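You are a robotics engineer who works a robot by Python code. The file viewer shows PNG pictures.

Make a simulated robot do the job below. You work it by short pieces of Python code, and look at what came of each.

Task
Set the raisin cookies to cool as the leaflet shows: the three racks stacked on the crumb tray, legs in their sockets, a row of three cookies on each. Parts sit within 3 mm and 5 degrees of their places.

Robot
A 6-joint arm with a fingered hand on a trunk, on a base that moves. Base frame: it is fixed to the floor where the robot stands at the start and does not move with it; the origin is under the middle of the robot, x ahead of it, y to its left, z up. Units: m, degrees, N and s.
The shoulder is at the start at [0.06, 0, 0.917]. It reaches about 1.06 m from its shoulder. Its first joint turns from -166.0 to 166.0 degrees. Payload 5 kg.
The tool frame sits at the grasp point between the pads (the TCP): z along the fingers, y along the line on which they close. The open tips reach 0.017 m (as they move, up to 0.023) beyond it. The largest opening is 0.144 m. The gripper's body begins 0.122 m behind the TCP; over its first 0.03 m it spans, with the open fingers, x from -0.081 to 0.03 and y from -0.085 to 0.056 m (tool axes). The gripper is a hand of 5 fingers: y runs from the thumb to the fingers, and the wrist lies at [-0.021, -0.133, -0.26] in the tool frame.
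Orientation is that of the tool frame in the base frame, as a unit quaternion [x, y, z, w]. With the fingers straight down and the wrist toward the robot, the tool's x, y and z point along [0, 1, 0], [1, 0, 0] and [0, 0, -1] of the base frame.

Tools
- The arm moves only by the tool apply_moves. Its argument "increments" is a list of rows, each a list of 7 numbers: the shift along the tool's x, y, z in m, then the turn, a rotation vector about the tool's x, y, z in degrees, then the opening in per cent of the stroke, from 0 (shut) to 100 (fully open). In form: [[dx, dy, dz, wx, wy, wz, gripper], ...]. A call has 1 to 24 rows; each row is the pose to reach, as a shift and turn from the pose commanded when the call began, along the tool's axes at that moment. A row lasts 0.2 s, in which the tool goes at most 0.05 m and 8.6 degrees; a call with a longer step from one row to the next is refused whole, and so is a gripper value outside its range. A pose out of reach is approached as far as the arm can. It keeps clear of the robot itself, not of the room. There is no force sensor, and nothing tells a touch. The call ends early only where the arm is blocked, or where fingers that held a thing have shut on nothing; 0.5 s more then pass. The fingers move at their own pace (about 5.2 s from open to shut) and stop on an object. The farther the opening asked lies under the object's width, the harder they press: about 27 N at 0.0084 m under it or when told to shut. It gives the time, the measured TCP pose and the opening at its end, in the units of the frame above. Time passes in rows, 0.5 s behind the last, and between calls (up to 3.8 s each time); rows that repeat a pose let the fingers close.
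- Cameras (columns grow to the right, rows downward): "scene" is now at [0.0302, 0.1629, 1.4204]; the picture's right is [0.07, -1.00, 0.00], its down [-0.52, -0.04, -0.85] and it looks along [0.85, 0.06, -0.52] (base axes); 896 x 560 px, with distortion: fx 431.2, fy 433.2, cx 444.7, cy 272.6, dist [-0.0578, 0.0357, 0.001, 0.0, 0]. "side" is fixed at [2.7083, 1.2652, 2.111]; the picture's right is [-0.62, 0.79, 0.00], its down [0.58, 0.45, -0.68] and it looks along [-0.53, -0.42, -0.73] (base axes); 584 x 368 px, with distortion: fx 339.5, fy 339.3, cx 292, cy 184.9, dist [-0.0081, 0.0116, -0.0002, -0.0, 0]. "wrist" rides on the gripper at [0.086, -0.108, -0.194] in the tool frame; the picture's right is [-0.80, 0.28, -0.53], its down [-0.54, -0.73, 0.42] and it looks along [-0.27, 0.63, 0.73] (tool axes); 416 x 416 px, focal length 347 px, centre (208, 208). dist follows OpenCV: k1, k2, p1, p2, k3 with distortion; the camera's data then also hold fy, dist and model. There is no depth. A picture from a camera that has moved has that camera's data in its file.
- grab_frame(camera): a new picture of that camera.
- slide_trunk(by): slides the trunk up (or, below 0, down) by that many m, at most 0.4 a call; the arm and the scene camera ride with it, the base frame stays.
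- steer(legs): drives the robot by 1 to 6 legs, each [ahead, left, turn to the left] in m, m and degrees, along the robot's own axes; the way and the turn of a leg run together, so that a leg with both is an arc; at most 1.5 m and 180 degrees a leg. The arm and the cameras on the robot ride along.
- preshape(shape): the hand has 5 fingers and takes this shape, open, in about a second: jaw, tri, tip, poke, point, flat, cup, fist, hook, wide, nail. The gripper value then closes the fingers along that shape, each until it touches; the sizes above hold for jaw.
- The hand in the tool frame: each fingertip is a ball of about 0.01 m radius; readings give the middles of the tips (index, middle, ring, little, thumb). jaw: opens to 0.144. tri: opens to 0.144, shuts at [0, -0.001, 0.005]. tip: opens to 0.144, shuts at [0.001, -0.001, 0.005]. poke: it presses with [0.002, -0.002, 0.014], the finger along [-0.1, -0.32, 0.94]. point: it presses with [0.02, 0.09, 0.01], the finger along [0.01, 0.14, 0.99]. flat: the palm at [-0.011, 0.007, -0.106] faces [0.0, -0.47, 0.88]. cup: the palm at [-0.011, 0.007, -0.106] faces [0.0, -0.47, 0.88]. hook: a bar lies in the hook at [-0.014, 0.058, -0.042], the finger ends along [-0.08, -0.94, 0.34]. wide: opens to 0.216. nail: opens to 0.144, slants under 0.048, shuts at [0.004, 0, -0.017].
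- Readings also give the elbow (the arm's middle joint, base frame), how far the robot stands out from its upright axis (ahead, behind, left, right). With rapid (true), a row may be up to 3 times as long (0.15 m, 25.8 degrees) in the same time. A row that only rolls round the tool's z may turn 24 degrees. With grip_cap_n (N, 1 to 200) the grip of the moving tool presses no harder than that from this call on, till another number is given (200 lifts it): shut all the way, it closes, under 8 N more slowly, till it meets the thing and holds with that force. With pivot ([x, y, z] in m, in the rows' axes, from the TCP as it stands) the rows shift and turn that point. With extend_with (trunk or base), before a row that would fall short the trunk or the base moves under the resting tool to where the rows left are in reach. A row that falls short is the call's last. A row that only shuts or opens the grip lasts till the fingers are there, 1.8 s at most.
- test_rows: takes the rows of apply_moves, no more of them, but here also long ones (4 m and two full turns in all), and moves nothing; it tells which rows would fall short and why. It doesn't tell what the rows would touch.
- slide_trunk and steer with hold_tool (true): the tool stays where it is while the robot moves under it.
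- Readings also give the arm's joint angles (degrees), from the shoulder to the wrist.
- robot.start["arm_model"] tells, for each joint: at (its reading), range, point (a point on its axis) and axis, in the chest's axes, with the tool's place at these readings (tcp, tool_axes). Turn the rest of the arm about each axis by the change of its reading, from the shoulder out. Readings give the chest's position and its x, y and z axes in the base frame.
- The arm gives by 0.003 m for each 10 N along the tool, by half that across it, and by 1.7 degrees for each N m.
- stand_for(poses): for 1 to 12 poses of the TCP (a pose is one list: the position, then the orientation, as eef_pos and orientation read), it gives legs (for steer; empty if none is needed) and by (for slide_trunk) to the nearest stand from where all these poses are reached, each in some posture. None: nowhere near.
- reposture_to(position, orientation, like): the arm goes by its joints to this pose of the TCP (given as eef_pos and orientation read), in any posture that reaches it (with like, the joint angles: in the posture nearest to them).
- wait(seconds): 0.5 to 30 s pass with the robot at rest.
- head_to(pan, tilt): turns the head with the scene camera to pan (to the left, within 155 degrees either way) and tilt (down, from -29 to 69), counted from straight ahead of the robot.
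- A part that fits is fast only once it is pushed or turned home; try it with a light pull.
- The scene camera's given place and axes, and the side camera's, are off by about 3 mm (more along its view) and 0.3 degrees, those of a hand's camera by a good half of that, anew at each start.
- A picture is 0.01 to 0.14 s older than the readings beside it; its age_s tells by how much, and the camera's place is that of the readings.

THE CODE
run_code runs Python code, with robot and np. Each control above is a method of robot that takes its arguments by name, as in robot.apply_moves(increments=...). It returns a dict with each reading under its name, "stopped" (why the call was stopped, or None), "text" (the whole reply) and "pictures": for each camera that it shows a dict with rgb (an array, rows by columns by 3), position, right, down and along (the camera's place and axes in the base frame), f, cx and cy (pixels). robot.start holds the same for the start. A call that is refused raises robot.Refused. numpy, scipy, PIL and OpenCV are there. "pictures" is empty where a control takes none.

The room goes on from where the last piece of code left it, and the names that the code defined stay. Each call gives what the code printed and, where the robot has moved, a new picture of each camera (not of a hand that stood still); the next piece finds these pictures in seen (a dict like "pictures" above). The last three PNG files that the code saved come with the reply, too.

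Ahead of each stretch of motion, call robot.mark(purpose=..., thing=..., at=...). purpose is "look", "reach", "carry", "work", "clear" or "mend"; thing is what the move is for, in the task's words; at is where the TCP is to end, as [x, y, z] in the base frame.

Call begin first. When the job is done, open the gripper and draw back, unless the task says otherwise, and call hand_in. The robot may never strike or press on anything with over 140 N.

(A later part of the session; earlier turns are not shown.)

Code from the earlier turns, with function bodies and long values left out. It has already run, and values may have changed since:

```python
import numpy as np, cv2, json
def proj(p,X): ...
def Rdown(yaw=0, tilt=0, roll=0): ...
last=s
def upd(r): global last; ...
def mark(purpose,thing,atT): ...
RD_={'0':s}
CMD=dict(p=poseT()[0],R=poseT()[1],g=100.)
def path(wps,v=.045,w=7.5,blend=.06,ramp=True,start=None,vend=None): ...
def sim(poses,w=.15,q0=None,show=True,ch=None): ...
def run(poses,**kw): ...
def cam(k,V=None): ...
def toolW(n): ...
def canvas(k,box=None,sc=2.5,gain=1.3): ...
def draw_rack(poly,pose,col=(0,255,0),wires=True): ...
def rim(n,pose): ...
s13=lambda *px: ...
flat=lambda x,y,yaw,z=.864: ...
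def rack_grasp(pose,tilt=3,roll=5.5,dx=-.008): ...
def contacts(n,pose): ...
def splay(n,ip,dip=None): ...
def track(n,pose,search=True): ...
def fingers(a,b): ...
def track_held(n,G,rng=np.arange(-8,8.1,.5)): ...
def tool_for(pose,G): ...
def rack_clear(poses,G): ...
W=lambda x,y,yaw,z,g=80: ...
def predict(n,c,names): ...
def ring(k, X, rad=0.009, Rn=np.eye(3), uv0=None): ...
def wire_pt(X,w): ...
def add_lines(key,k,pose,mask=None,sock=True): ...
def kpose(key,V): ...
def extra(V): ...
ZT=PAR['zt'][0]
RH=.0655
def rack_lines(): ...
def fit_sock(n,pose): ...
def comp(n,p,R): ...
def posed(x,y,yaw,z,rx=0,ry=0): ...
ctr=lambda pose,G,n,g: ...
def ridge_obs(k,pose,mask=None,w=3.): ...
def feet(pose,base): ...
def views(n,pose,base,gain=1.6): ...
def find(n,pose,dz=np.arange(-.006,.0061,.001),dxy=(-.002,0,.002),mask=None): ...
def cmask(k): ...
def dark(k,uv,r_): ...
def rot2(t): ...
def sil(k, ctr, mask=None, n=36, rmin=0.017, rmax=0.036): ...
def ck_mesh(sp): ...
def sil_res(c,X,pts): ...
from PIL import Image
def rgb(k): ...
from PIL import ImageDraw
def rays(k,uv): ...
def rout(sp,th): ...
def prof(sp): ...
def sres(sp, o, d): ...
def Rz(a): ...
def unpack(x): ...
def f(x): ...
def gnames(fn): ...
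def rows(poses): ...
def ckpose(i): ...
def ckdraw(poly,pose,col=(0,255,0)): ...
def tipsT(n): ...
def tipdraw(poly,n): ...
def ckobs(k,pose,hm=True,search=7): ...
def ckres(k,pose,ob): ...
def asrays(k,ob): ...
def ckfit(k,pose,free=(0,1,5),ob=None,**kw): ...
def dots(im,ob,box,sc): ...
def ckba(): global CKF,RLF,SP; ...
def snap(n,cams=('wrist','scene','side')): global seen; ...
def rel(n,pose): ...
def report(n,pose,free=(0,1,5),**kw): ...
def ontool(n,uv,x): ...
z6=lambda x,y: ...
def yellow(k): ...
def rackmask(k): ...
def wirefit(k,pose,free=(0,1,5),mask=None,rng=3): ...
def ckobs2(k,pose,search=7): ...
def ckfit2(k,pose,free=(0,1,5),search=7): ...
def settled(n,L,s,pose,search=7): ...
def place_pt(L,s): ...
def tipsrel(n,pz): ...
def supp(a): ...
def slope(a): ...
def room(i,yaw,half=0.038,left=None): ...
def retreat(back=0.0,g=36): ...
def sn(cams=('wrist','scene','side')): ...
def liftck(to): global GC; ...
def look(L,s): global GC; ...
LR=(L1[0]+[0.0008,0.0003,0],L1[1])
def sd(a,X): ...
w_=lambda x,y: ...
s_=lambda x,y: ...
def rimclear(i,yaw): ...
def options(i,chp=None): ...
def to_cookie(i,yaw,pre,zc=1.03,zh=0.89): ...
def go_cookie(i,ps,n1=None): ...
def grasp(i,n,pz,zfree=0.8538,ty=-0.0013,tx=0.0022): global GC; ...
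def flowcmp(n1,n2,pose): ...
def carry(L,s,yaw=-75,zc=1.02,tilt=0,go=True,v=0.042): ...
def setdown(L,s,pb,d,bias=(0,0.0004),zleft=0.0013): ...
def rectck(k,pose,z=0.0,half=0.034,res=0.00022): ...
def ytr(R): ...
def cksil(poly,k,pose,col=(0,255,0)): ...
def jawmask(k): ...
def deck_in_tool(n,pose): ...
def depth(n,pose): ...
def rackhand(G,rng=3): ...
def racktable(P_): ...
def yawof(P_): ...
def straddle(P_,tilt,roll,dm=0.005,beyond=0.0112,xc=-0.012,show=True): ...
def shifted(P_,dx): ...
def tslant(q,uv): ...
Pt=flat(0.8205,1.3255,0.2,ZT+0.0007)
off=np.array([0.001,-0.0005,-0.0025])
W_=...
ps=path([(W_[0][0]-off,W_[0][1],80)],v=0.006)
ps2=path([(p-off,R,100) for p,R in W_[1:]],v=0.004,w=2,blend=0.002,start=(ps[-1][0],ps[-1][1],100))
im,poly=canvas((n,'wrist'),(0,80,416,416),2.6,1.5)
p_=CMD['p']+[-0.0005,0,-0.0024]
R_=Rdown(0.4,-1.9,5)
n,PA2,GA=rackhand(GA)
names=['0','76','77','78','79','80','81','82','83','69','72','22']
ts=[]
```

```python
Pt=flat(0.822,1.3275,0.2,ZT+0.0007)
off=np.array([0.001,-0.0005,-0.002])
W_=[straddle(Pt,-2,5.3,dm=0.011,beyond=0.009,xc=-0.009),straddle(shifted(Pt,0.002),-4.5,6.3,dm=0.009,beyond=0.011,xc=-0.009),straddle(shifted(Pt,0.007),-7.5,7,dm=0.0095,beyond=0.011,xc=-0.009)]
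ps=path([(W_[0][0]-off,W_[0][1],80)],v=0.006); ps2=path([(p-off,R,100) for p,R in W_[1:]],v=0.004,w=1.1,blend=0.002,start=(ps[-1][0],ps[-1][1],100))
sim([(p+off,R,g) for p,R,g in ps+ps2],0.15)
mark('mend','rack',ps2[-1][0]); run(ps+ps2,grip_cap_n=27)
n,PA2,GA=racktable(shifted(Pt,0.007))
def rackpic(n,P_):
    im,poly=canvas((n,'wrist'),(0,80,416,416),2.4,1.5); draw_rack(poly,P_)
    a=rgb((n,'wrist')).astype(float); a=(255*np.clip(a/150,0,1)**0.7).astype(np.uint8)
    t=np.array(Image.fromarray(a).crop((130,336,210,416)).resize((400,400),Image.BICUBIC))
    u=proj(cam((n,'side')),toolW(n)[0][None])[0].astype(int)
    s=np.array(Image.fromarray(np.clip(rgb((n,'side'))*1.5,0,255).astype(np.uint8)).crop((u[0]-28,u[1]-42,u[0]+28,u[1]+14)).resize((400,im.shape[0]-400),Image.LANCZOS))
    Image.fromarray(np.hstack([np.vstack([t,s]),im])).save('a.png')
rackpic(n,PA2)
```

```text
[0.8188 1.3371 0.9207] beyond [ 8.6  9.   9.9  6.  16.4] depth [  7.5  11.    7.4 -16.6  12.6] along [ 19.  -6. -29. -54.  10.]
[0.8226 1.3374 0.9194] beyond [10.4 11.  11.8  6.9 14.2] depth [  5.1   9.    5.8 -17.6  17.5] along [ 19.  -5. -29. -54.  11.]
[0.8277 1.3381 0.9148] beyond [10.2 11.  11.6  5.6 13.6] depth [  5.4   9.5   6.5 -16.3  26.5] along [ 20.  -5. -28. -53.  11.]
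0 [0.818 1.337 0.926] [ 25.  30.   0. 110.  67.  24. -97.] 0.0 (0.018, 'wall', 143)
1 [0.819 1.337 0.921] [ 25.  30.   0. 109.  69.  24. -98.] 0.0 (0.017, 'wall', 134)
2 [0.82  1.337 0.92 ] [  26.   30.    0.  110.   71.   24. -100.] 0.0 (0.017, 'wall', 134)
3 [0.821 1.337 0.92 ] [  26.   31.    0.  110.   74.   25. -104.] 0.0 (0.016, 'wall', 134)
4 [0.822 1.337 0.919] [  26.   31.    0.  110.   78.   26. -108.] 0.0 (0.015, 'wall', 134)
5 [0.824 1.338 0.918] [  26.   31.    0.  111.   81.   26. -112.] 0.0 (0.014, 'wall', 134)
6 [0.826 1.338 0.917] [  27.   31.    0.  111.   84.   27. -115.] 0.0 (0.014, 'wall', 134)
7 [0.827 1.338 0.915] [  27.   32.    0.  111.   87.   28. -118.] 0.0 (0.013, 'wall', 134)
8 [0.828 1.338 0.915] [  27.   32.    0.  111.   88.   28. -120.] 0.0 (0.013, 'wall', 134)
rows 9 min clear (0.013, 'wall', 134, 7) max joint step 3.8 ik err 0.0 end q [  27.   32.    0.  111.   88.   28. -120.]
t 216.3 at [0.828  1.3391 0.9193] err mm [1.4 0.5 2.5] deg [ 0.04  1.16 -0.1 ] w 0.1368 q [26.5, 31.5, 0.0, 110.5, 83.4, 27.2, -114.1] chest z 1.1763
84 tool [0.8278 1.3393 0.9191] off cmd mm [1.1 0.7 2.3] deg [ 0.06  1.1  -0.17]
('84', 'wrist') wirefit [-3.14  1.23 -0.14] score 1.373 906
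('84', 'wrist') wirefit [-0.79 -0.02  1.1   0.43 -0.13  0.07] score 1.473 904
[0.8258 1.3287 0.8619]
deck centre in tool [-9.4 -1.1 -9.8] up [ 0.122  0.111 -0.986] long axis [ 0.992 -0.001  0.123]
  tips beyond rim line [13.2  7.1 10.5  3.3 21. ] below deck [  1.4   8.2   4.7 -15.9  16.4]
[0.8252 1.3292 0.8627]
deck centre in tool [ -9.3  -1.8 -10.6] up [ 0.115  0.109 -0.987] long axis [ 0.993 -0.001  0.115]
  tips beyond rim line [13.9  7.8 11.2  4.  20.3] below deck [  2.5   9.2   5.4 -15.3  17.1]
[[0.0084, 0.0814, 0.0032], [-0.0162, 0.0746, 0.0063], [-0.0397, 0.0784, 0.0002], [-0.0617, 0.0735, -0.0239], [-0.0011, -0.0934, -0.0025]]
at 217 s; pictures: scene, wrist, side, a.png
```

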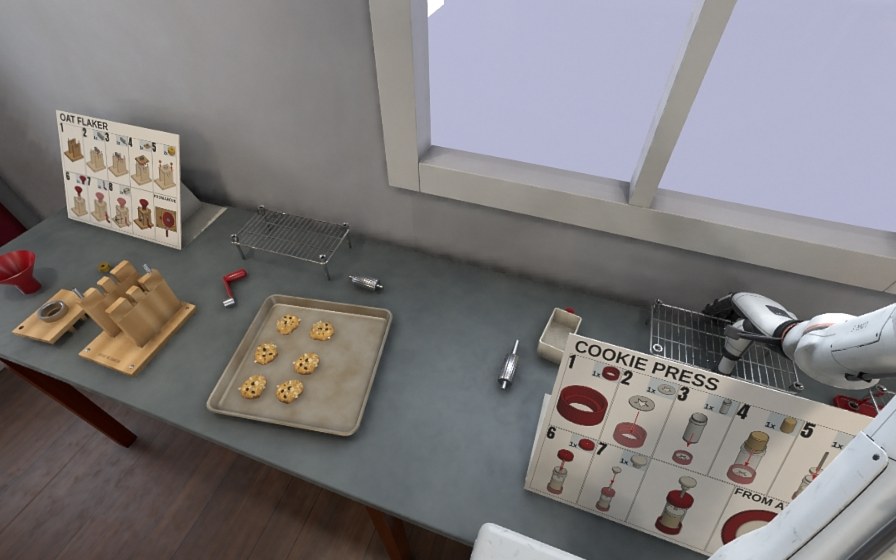

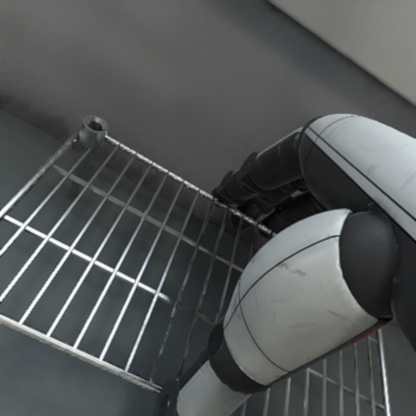

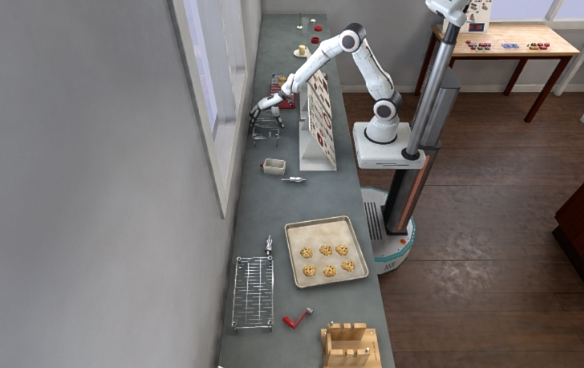

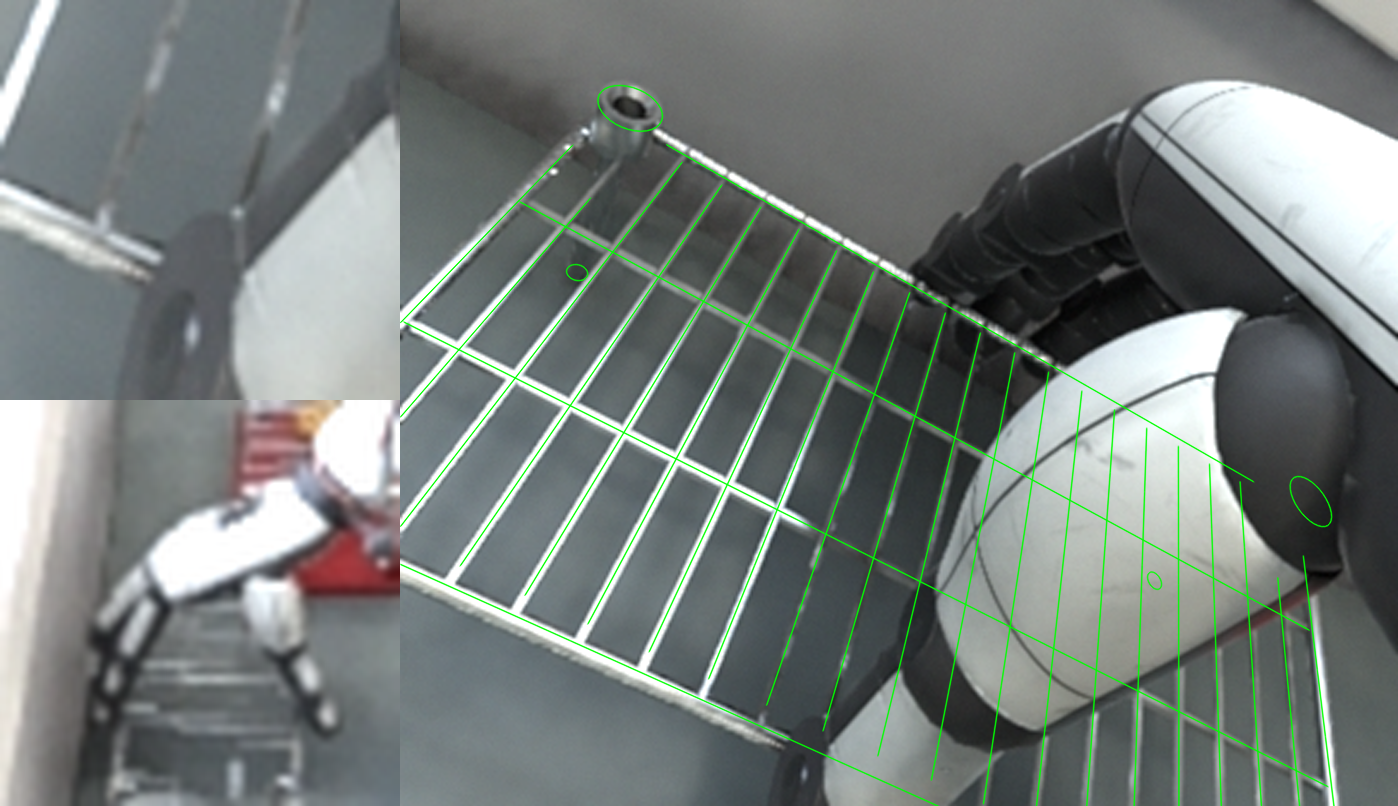

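```python
upd(robot.preshape(shape='jaw')); CMD['g']=100; print(last['grip_width'])
n,PA2,GA=racktable(PA2); rackpic(n,PA2)
```

```text
0.1353
85 tool [0.8274 1.3376 0.918 ] off cmd mm [ 0.7 -1.   1.3] deg [-0.01  0.29  0.07]
('85', 'wrist') wirefit [ 3.57 -0.63 -0.04] score 1.207 910
('85', 'wrist') wirefit [-0.16 -0.02  0.3   0.14  0.43  0.01] score 1.255 904
[0.8293 1.3281 0.8619]
deck centre in tool [ -8.4   3.  -10.2] up [ 0.121  0.125 -0.985] long axis [0.992 0.004 0.122]
  tips beyond rim line [13.5 11.7 11.4  4.7 10.4] below deck [  0.3   7.    3.3 -18.8  22.2]
[0.8287 1.3282 0.8621]
deck centre in tool [ -8.3   2.9 -10.4] up [ 0.118  0.133 -0.984] long axis [0.993 0.005 0.12 ]
  tips beyond rim line [13.7 11.9 11.5  4.7 10.1] below deck [ -0.1   6.5   2.8 -19.3  23. ]
[[0.0082, 0.0859, 0.0027], [-0.0158, 0.0832, 0.0062], [-0.0393, 0.0832, -0.0004], [-0.0607, 0.0792, -0.026], [0.0017, -0.0795, 0.0031]]
at 218 s; pictures: scene, wrist, side, a.png
```

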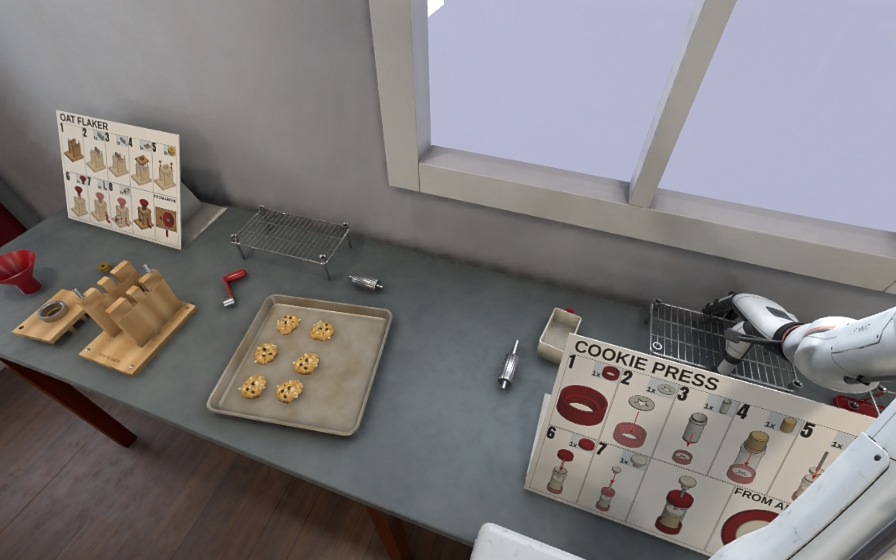

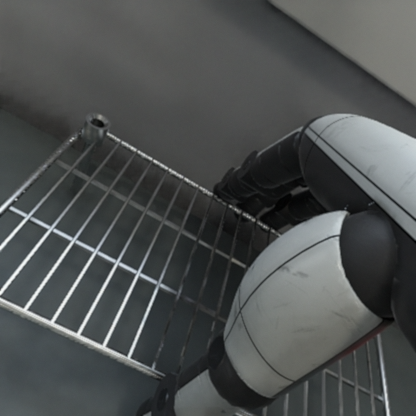

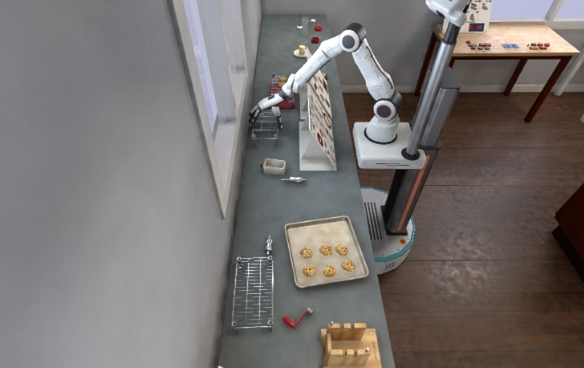

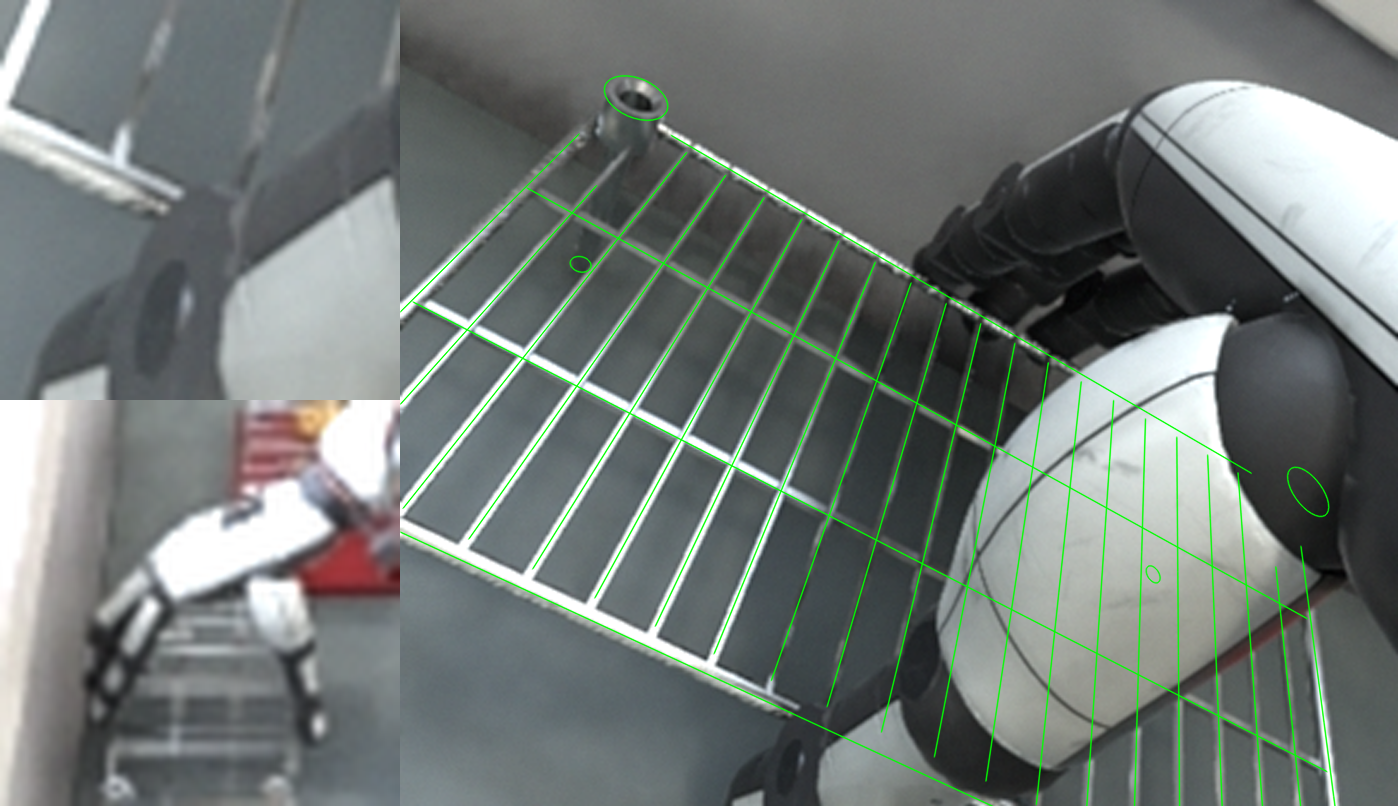

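```python
p_=CMD['p']+[0.0003,0,-0.002]; R_=Rdown(0.2,-5.8,5.5)
run([((p_+CMD['p'])/2,Rdown(0.2,-6.6,6.2),100),(p_,R_,100)],grip_cap_n=27)
n,PA2,GA=racktable(PA2); rackpic(n,PA2)
```

```text
t 218.8 at [0.8281 1.3388 0.9183] err mm [1.2 0.2 3.5] deg [ 0.42 -0.62 -0.15] w 0.1353 q [25.9, 31.3, 0.0, 110.9, 85.9, 25.9, -116.0] chest z 1.1763
86 tool [0.8295 1.3375 0.9186] off cmd mm [ 2.5 -1.1  3.8] deg [ 0.43 -0.84 -0.14]
('86', 'wrist') wirefit [ 0.48 -0.41  0.09] score 1.270 906
('86', 'wrist') wirefit [ 0.75 -0.05 -0.42  0.47  1.04 -0.01] score 1.307 906
[0.8298 1.3277 0.8619]
deck centre in tool [-8.9  1.4 -9.7] up [ 0.103  0.116 -0.988] long axis [ 0.995 -0.002  0.103]
  tips beyond rim line [12.5 12.4 12.7  5.9 13.4] below deck [  2.8   6.6   4.1 -19.8  20.3]
[0.8294 1.3282 0.8611]
deck centre in tool [-9.   2.  -8.8] up [ 0.094  0.134 -0.987] long axis [ 0.995 -0.     0.095]
  tips beyond rim line [11.8 11.8 12.   4.8 13.8] below deck [  0.7   4.3   1.5 -22.4  21.1]
[[0.0093, 0.083, 0.0046], [-0.0167, 0.0825, 0.0057], [-0.0385, 0.0831, 0.0009], [-0.0607, 0.0792, -0.026], [-0.0009, -0.0838, 0.0017]]
at 219 s; pictures: scene, wrist, side, a.png
```

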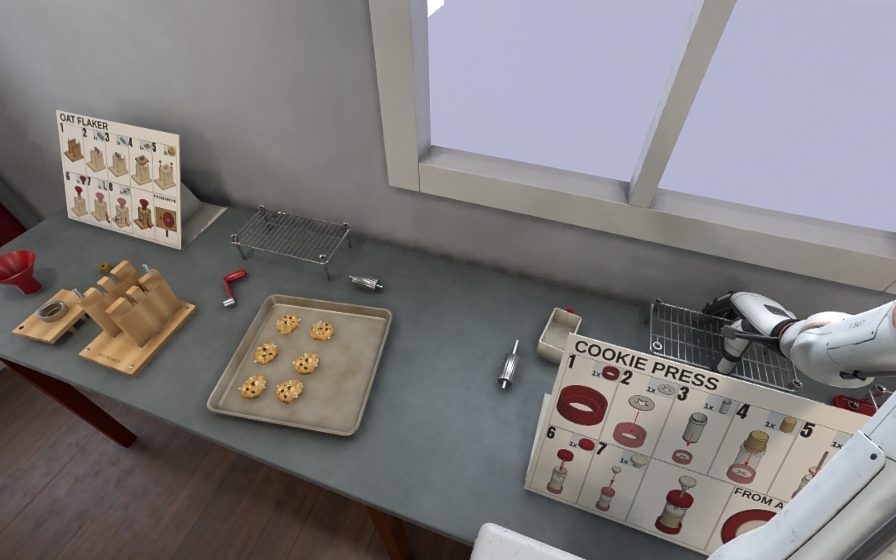

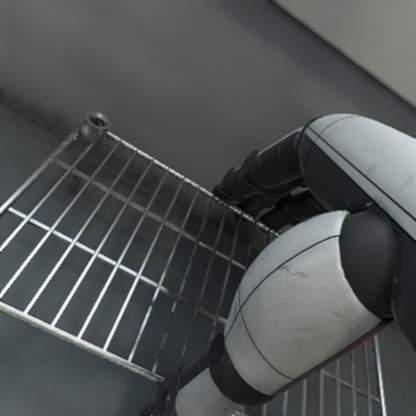

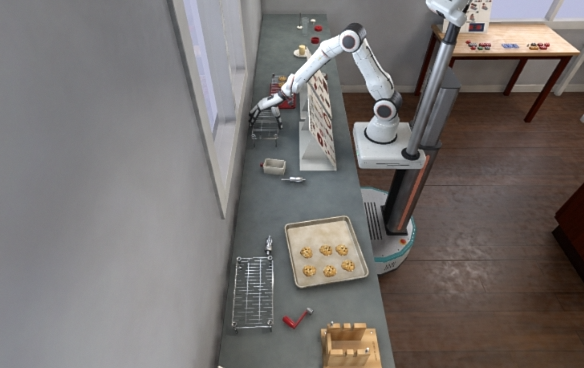

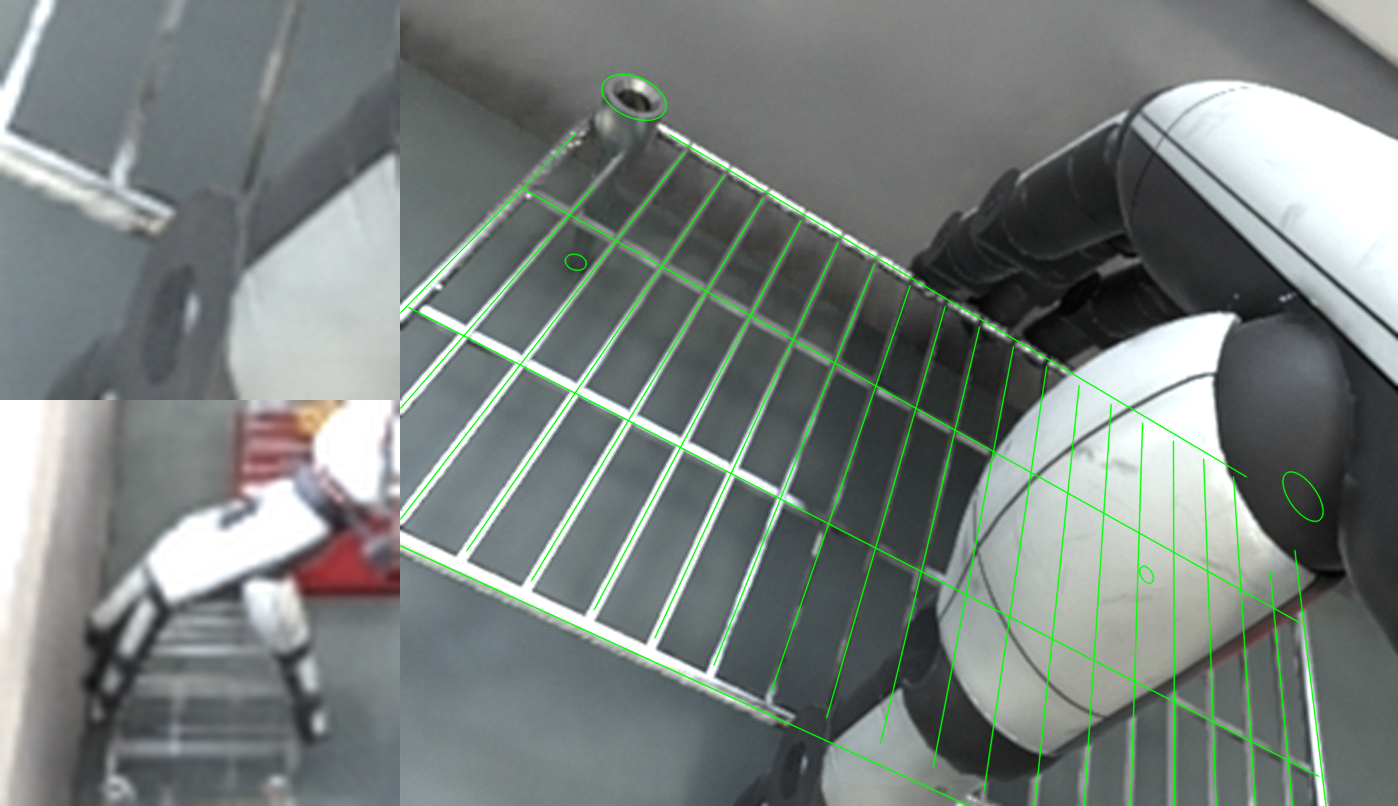

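```python
mark('reach','rack',CMD['p']); run([(CMD['p'],CMD['R'],80)],grip_cap_n=18)
n,PA2,GA=racktable(PA2); rackpic(n,PA2)
```

```text
t 220.0 at [0.8308 1.3389 0.9189] err mm [3.9 0.4 4.1] deg [ 0.52 -0.66 -0.03] w 0.1374 q [25.9, 31.4, 0.0, 110.7, 85.4, 25.9, -115.6] chest z 1.1763
87 tool [0.8309 1.339  0.9183] off cmd mm [3.9 0.4 3.5] deg [ 0.33 -0.69 -0.08]
('87', 'wrist') wirefit [0.58 1.67 0.01] score 1.312 902
('87', 'wrist') wirefit [ 0.53 -0.03 -0.05  0.37  1.07  0.02] score 1.326 905
[0.8304 1.3294 0.8619]
deck centre in tool [ -8.7   0.6 -10.1] up [ 0.101  0.113 -0.988] long axis [ 0.995 -0.     0.101]
  tips beyond rim line [13.4 11.  11.2  3.  14.8] below deck [  3.4   7.7   4.2 -16.1  20.9]
[0.8297 1.3298 0.8615]
deck centre in tool [-8.7  1.  -9.7] up [ 0.094  0.132 -0.987] long axis [0.995 0.    0.095]
  tips beyond rim line [12.9 10.6 10.7  2.1 15. ] below deck [  1.6   5.8   2.1 -18.2  22.2]
[[0.0093, 0.083, 0.0046], [-0.0166, 0.0802, 0.006], [-0.0391, 0.0808, 0.0002], [-0.0608, 0.0749, -0.0232], [0.0008, -0.0861, 0.0021]]
at 220 s; pictures: scene, wrist, side, a.png
```

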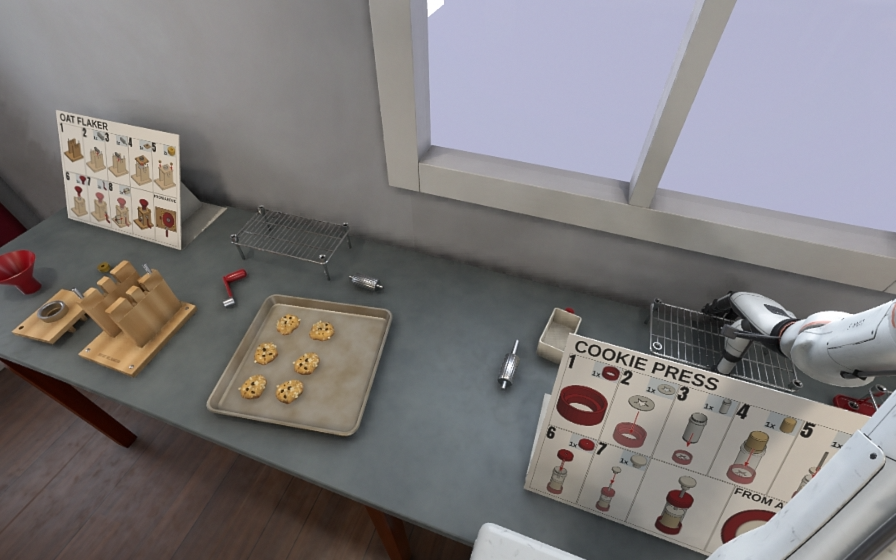

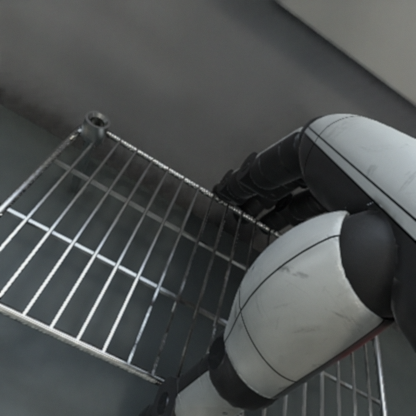

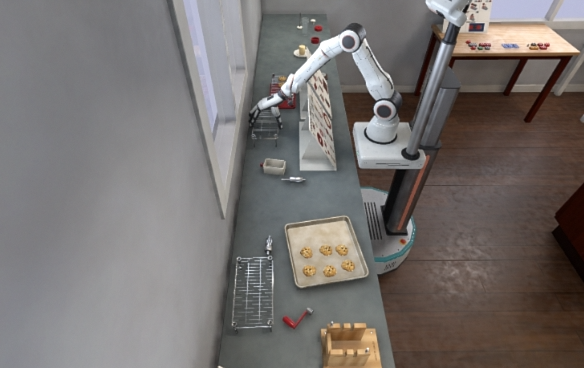

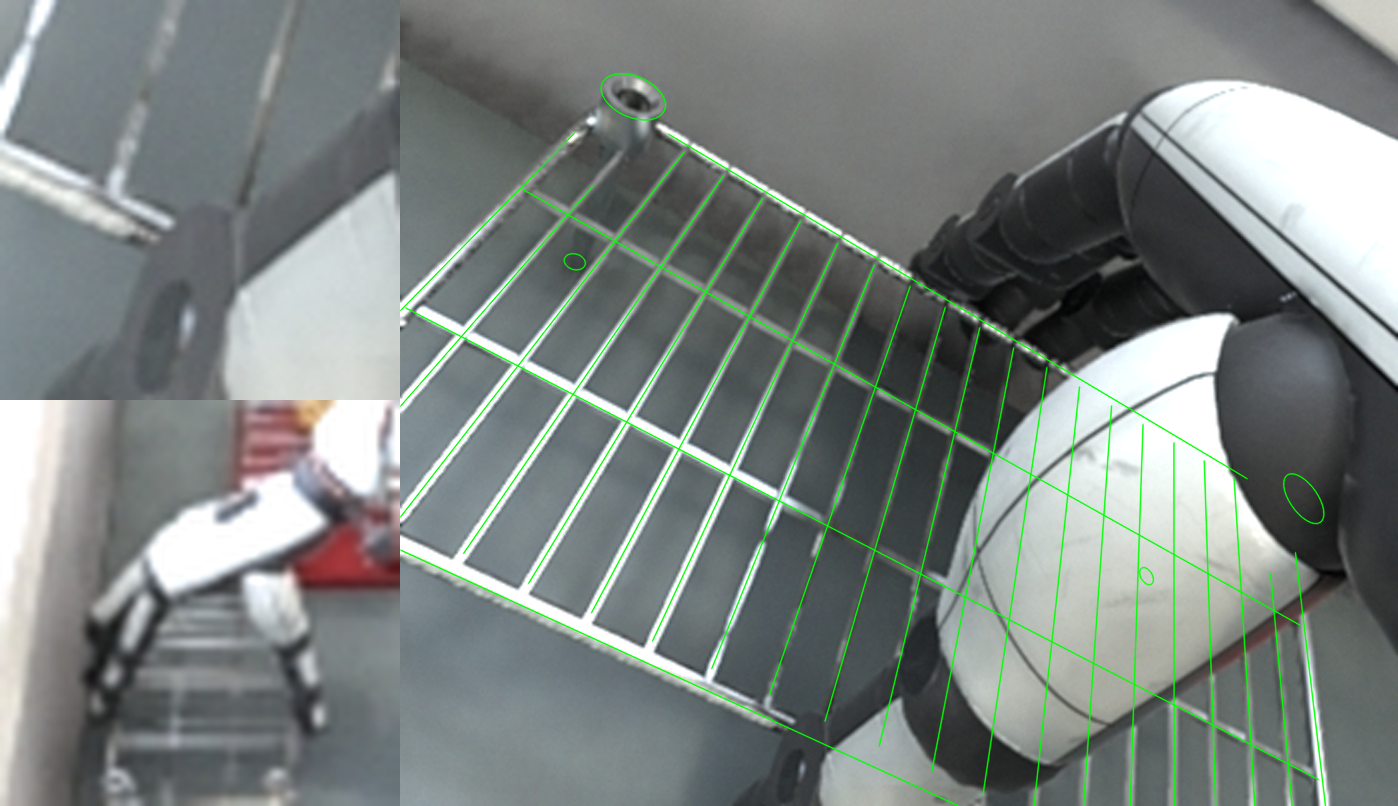

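```python
p_=CMD['p'].copy(); R_=CMD['R']; mark('carry','rack',LR[0]+[0,0.012,0.058+RH])
run([(p_+[0.001,0,z],Rdown(0.2,t,5.5),80) for z,t in ((0.002,-6.1),(0.006,-6.5),(0.011,-6.5),(0.017,-6.5))],grip_cap_n=18)
n,PA2,GA=rackhand(GA); rackpic(n,PA2)
```

```text
t 221.3 at [0.8287 1.3377 0.9292] err mm [ 0.7 -0.9 -2.6] deg [0.04 0.07 0.05] w 0.1433 q [25.8, 29.7, 0.0, 111.1, 82.8, 25.6, -112.8] chest z 1.175
88 tool [0.8287 1.3376 0.9303] off cmd mm [ 0.8 -1.  -1.5] deg [-0.02  0.09 -0.08]
('88', 'wrist') wirefit [ 0.01  0.   -0.01  0.01  0.01  0.  ] score 1.336 920
deck centre in tool [-8.9  1.4 -6.9] up [ 0.15   0.141 -0.979] long axis [0.988 0.    0.151]
  tips beyond rim line [11.4 10.2 10.2  1.6 15.6] below deck [ -3.6   1.7   0.2 -18.6  19.7]
rack [0.8276 1.3244 0.871 ] up [0.03  0.056 0.998] [[0.0096, 0.0825, 0.004], [-0.0159, 0.0806, 0.0052], [-0.0391, 0.0808, 0.0002], [-0.0608, 0.0749, -0.0232], [0.0008, -0.0861, 0.0021]]
at 221 s; pictures: scene, wrist, side, a.png
```

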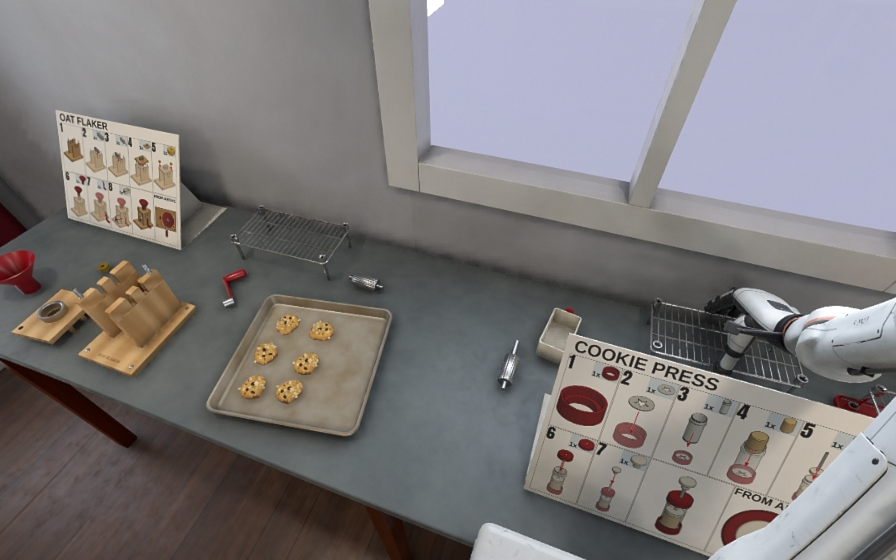

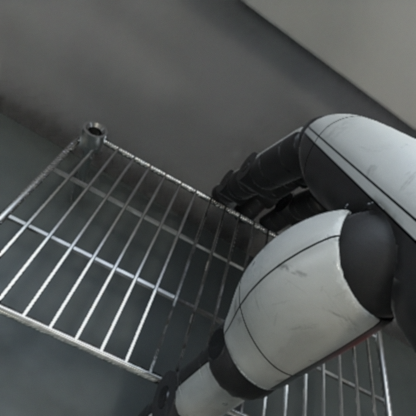

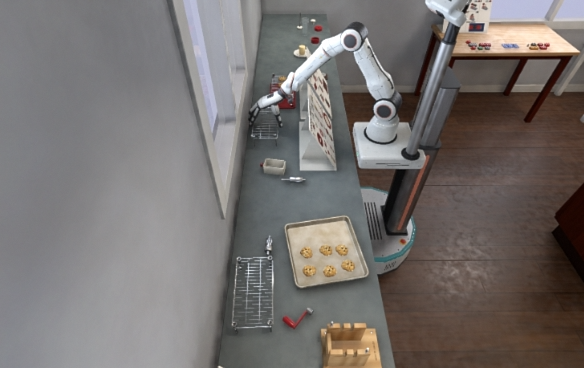

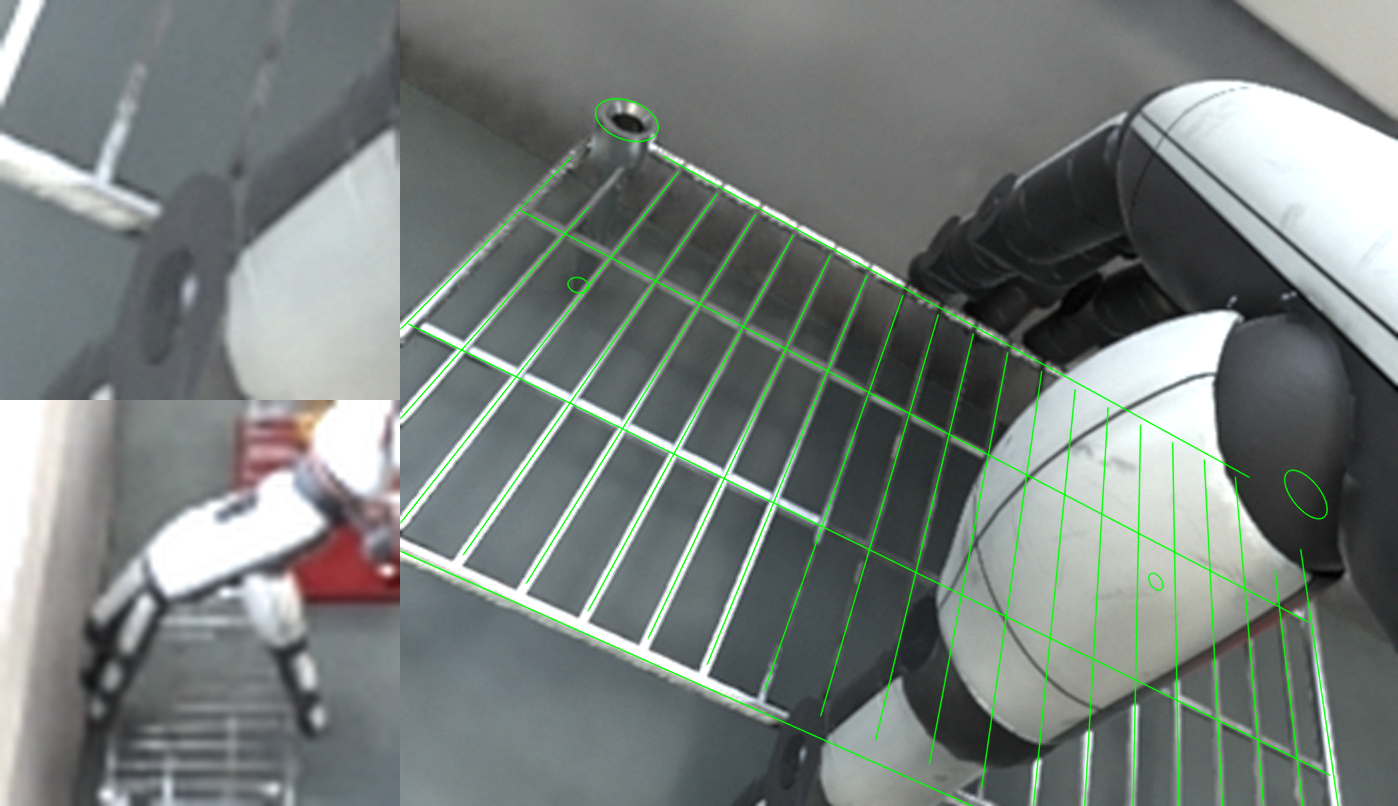

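```python
import io,contextlib
def quiet(fn,*a,**k):
    buf=io.StringIO()
    with contextlib.redirect_stdout(buf): out=fn(*a,**k)
    return out,buf.getvalue()
ims=[]
for q in ('8','9','11','12','14','15','16','17','22','24'):
    k=(q,'wrist'); p,R=toolW(q); m=jawmask(k).copy(); m[:150,150:]=False; best=None
    for dy in (-0.02,-0.012,-0.004,0.004,0.012,0.02):
        P0=flat(0.641,p[1]+dy,88.6,ZT); P_,txt=quiet(wirefit,k,P0,mask=m,rng=4); s=float(txt.split('score')[1].split()[0])
        if best is None or s>best[0]: best=(s,P_)
    P_,txt=quiet(wirefit,k,best[1],free=(0,1,2,3,4,5),mask=m,rng=0); print(q,txt.strip(),P_[0]); deck_in_tool(q,P_); depth(q,P_)
    im,poly=canvas(k,(0,40,330,416),1.2,1.6); draw_rack(poly,P_); ims.append(im)
Image.fromarray(np.vstack([np.hstack(ims[:5]),np.hstack(ims[5:])])).save('a.png')
```

```text
8 ('8', 'wrist') wirefit [ 0.07 -2.83  0.49  0.06  0.26  0.05] score 1.122 889 [0.6409 1.8656 0.8615]
deck centre in tool [-7.8  2.8  0.7] up [-0.004 -0.057 -0.998] long axis [ 1.    -0.002 -0.003]
  tips beyond rim line [17.6 19.6 20.  15.9 25.1] below deck [  3.3   3.1  -2.  -27.   -9.5]
9 ('9', 'wrist') wirefit [-0.04 -0.49  0.97 -0.31  0.16 -0.  ] score 1.123 884 [0.6416 1.8612 0.8621]
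deck centre in tool [-7.7 -0.5  1.8] up [-0.004 -0.055 -0.998] long axis [ 1.    -0.001 -0.003]
  tips beyond rim line [12.5  8.7 10.2  8.4 11.7] below deck [  7.6   8.2   3.2 -21.1  -3. ]
11 ('11', 'wrist') wirefit [-0.03 -0.45  0.73 -0.    0.13  0.  ] score 0.989 886 [0.6421 1.8425 0.8618]
deck centre in tool [-5.2  2.4 -4.2] up [-0.003 -0.008 -1.   ] long axis [ 1.     0.004 -0.003]
  tips beyond rim line [22.7 24.2 24.7 18.3 27.6] below deck [  1.4   1.7  -3.1 -28.8  -1.8]
12 ('12', 'wrist') wirefit [-0.01 -0.31  0.49 -0.23  0.27  0.02] score 1.033 887 [0.64   1.8401 0.8615]
deck centre in tool [-5.1  0.9 -3.6] up [-0.004 -0.007 -1.   ] long axis [ 1.     0.011 -0.004]
  tips beyond rim line [10.9  6.6  9.5  2.9 15. ] below deck [  8.2   9.8   3.9 -19.5   5.4]
14 ('14', 'wrist') wirefit [ 0.01 -0.38  0.25 -0.18  0.55 -0.01] score 0.934 976 [0.64   1.8301 0.861 ]
deck centre in tool [-7.5 16.  28.4] up [-0.008 -0.028 -1.   ] long axis [ 1.    -0.002 -0.008]
  tips beyond rim line [17.9 18.7 19.  12.8 50.8] below deck [-37.  -36.  -41.1 -65.1 -42. ]
15 ('15', 'wrist') wirefit [ 0.04  0.08 -0.27 -0.3   0.2   0.03] score 1.014 873 [0.6407 1.8109 0.8608]
deck centre in tool [-8.4  1.7 -6.8] up [-0.005 -0.049 -0.999] long axis [ 1.     0.006 -0.005]
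  tips beyond rim line [26.4  2.7 18.6  9.1 14.5] below deck [  5.   14.6   7.7 -16.1   4.7]
16 ('16', 'wrist') wirefit [ 0.02  0.36 -0.69 -0.26  0.11  0.05] score 1.142 933 [0.6401 1.8103 0.8604]
deck centre in tool [-9.6 19.3 13.6] up [ 0.09  -0.037 -0.995] long axis [ 0.996 -0.001  0.09 ]
  tips beyond rim line [-3.2  3.8  3.1  0.8 31.7] below deck [-12.  -10.8 -12.6 -37.9 -18.6]
17 ('17', 'wrist') wirefit [ 0.02 -0.1   0.15 -0.16  0.12  0.01] score 1.316 888 [0.6405 1.8004 0.8613]
deck centre in tool [-7.   0.3 -3.7] up [ 0.092 -0.048 -0.995] long axis [ 0.996 -0.007  0.093]
  tips beyond rim line [16.9 10.4 14.   7.9 13.1] below deck [  8.1  15.    9.5 -12.    1.7]
22 ('22', 'wrist') wirefit [-0.01 -0.49  0.75 -0.31  0.21  0.  ] score 1.078 909 [0.6406 1.7992 0.8618]
deck centre in tool [-7.2  2.1 -0.4] up [ 0.05   0.058 -0.997] long axis [ 0.999 -0.003  0.05 ]
  tips beyond rim line [11.   8.8  9.5 -2.1 14.5] below deck [ -1.1   1.1  -3.2 -23.8   8.5]
24 ('24', 'wrist') wirefit [ 0.22 -2.16  3.62 -1.1   0.53 -0.01] score 0.991 949 [0.6391 1.7983 0.8645]
deck centre in tool [-7.8  1.9  6.9] up [ 0.042  0.069 -0.997] long axis [ 0.999 -0.003  0.042]
  tips beyond rim line [ 9.3  9.   9.2 -2.8 14.8] below deck [ -7.9  -6.5 -11.6 -32.3   2.2]
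at 221 s; pictures: a.png
```

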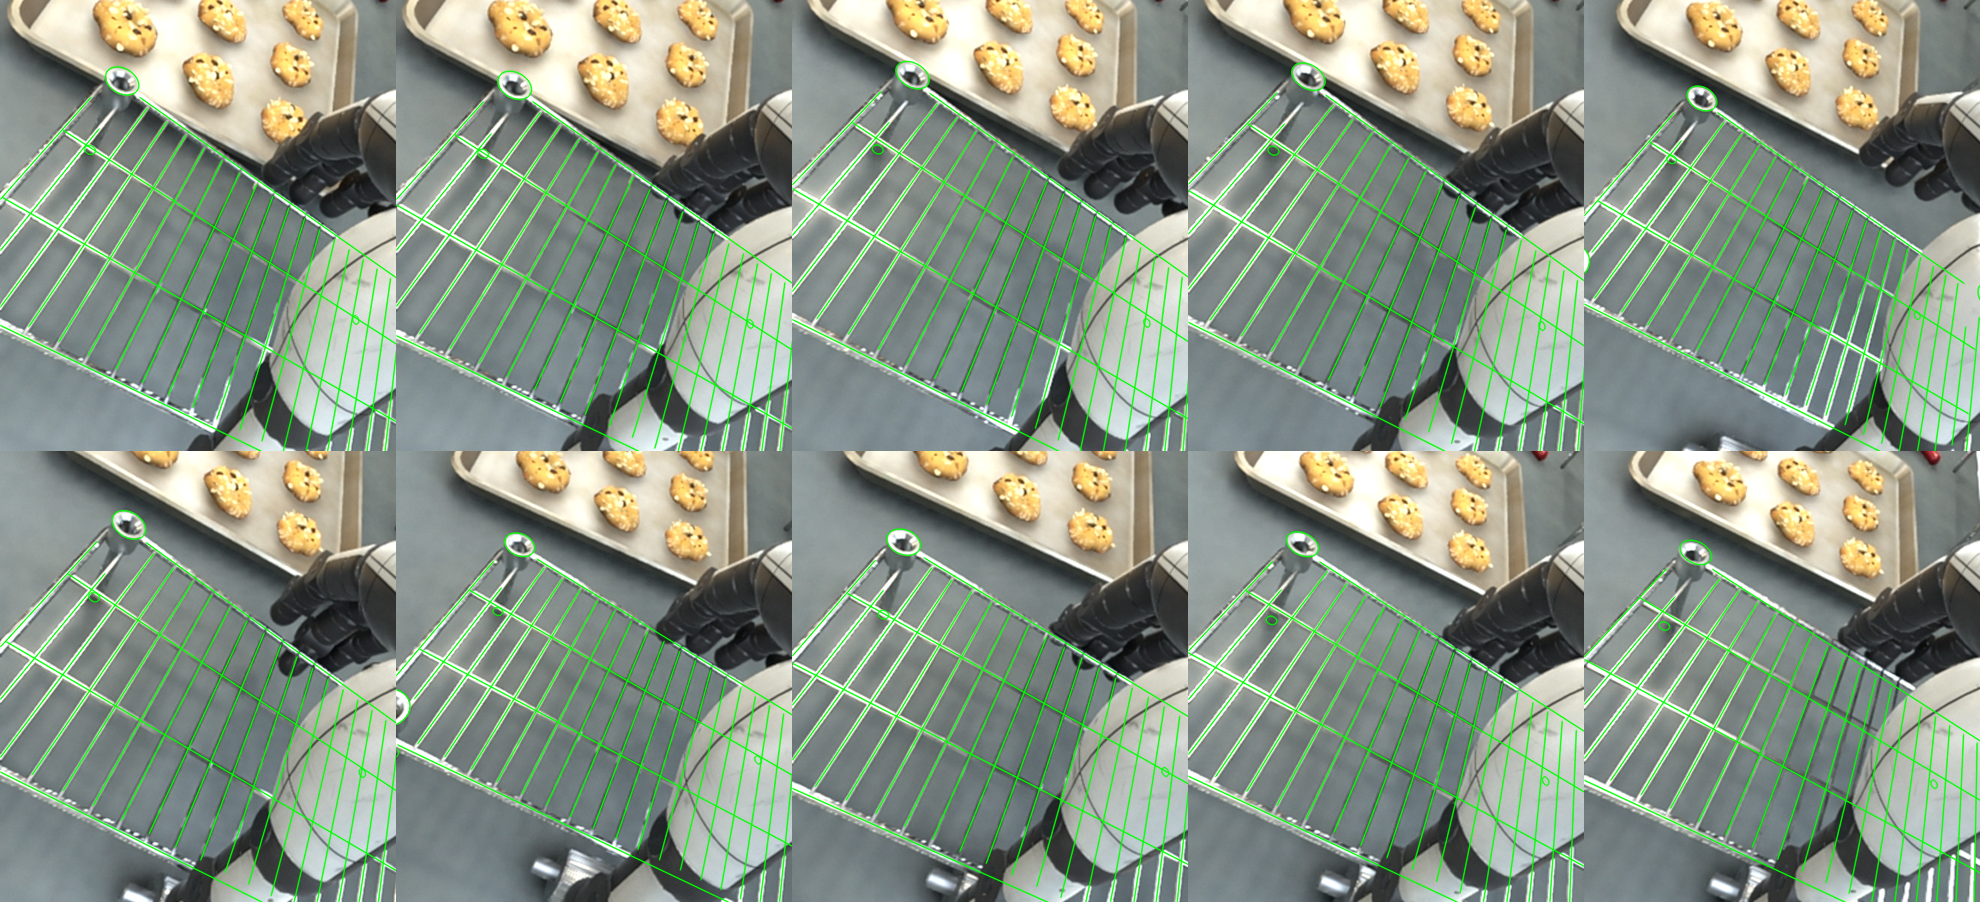

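```python
Pt=flat(0.8295,1.3285,0.2,ZT+0.0007)
mark('mend','rack',np.array([0.828,1.3386,0.918]))
p_=CMD['p'].copy()
run([(np.r_[p_[:2],z],CMD['R'],80) for z in (0.927,0.922,0.9195)],grip_cap_n=18)
upd(robot.preshape(shape='jaw')); CMD['g']=100; print(last['fingertips'],last['grip_width'])
run([(np.array([0.8275,p_[1],0.9185]),Rdown(0.2,-5.2,5),100),(np.array([0.827,p_[1],0.9175]),Rdown(0.2,-3.8,4.5),100)],grip_cap_n=40)
n,PA2,GA=racktable(Pt); rackpic(n,PA2)
```

```text
t 222.4 at [0.8308 1.3384 0.9222] err mm [ 2.8 -0.1  2.7] deg [ 0.25 -0.73  0.06] w 0.1411 q [25.9, 30.8, 0.0, 111.1, 87.2, 26.1, -117.5] chest z 1.1759
[[0.0087, 0.0849, 0.0035], [-0.0159, 0.0816, 0.0057], [-0.039, 0.0832, 0.0005], [-0.0602, 0.0708, -0.0225], [-0.0007, -0.0879, 0.0015]] 0.1419
t 224.2 at [0.8322 1.3381 0.9211] err mm [ 5.2 -0.5  3.6] deg [ 0.05 -0.94  0.03] w 0.1415 q [24.9, 31.1, 0.0, 109.5, 79.3, 23.5, -108.2] chest z 1.1771
89 tool [0.8318 1.3374 0.9202] off cmd mm [ 4.8 -1.2  2.7] deg [ 0.05 -0.87 -0.07]
('89', 'wrist') wirefit [ 3.52 -0.56 -0.5 ] score 1.280 901
('89', 'wrist') wirefit [-0.23 -0.05 -0.23  0.43  1.14 -0.04] score 1.328 901
[0.8327 1.3279 0.8619]
deck centre in tool [-8.8  1.4 -7.8] up [ 0.079  0.082 -0.994] long axis [0.997 0.007 0.08 ]
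  tips beyond rim line [13.3 10.5 12.6  1.6 20.9] below deck [  2.9   7.6   4.  -17.1  14.7]
[0.8311 1.3284 0.8613]
deck centre in tool [-8.9  1.1 -7.2] up [ 0.071  0.101 -0.992] long axis [0.997 0.009 0.073]
  tips beyond rim line [13.6 10.9 12.9  1.6 20.3] below deck [  0.7   5.4   1.5 -19.5  15.9]
[[0.0078, 0.0843, 0.0032], [-0.0162, 0.081, 0.0058], [-0.039, 0.0832, 0.0005], [-0.0606, 0.0738, -0.0232], [-0.0008, -0.0903, 0.0001]]
at 224 s; pictures: scene, wrist, side, a.png
```

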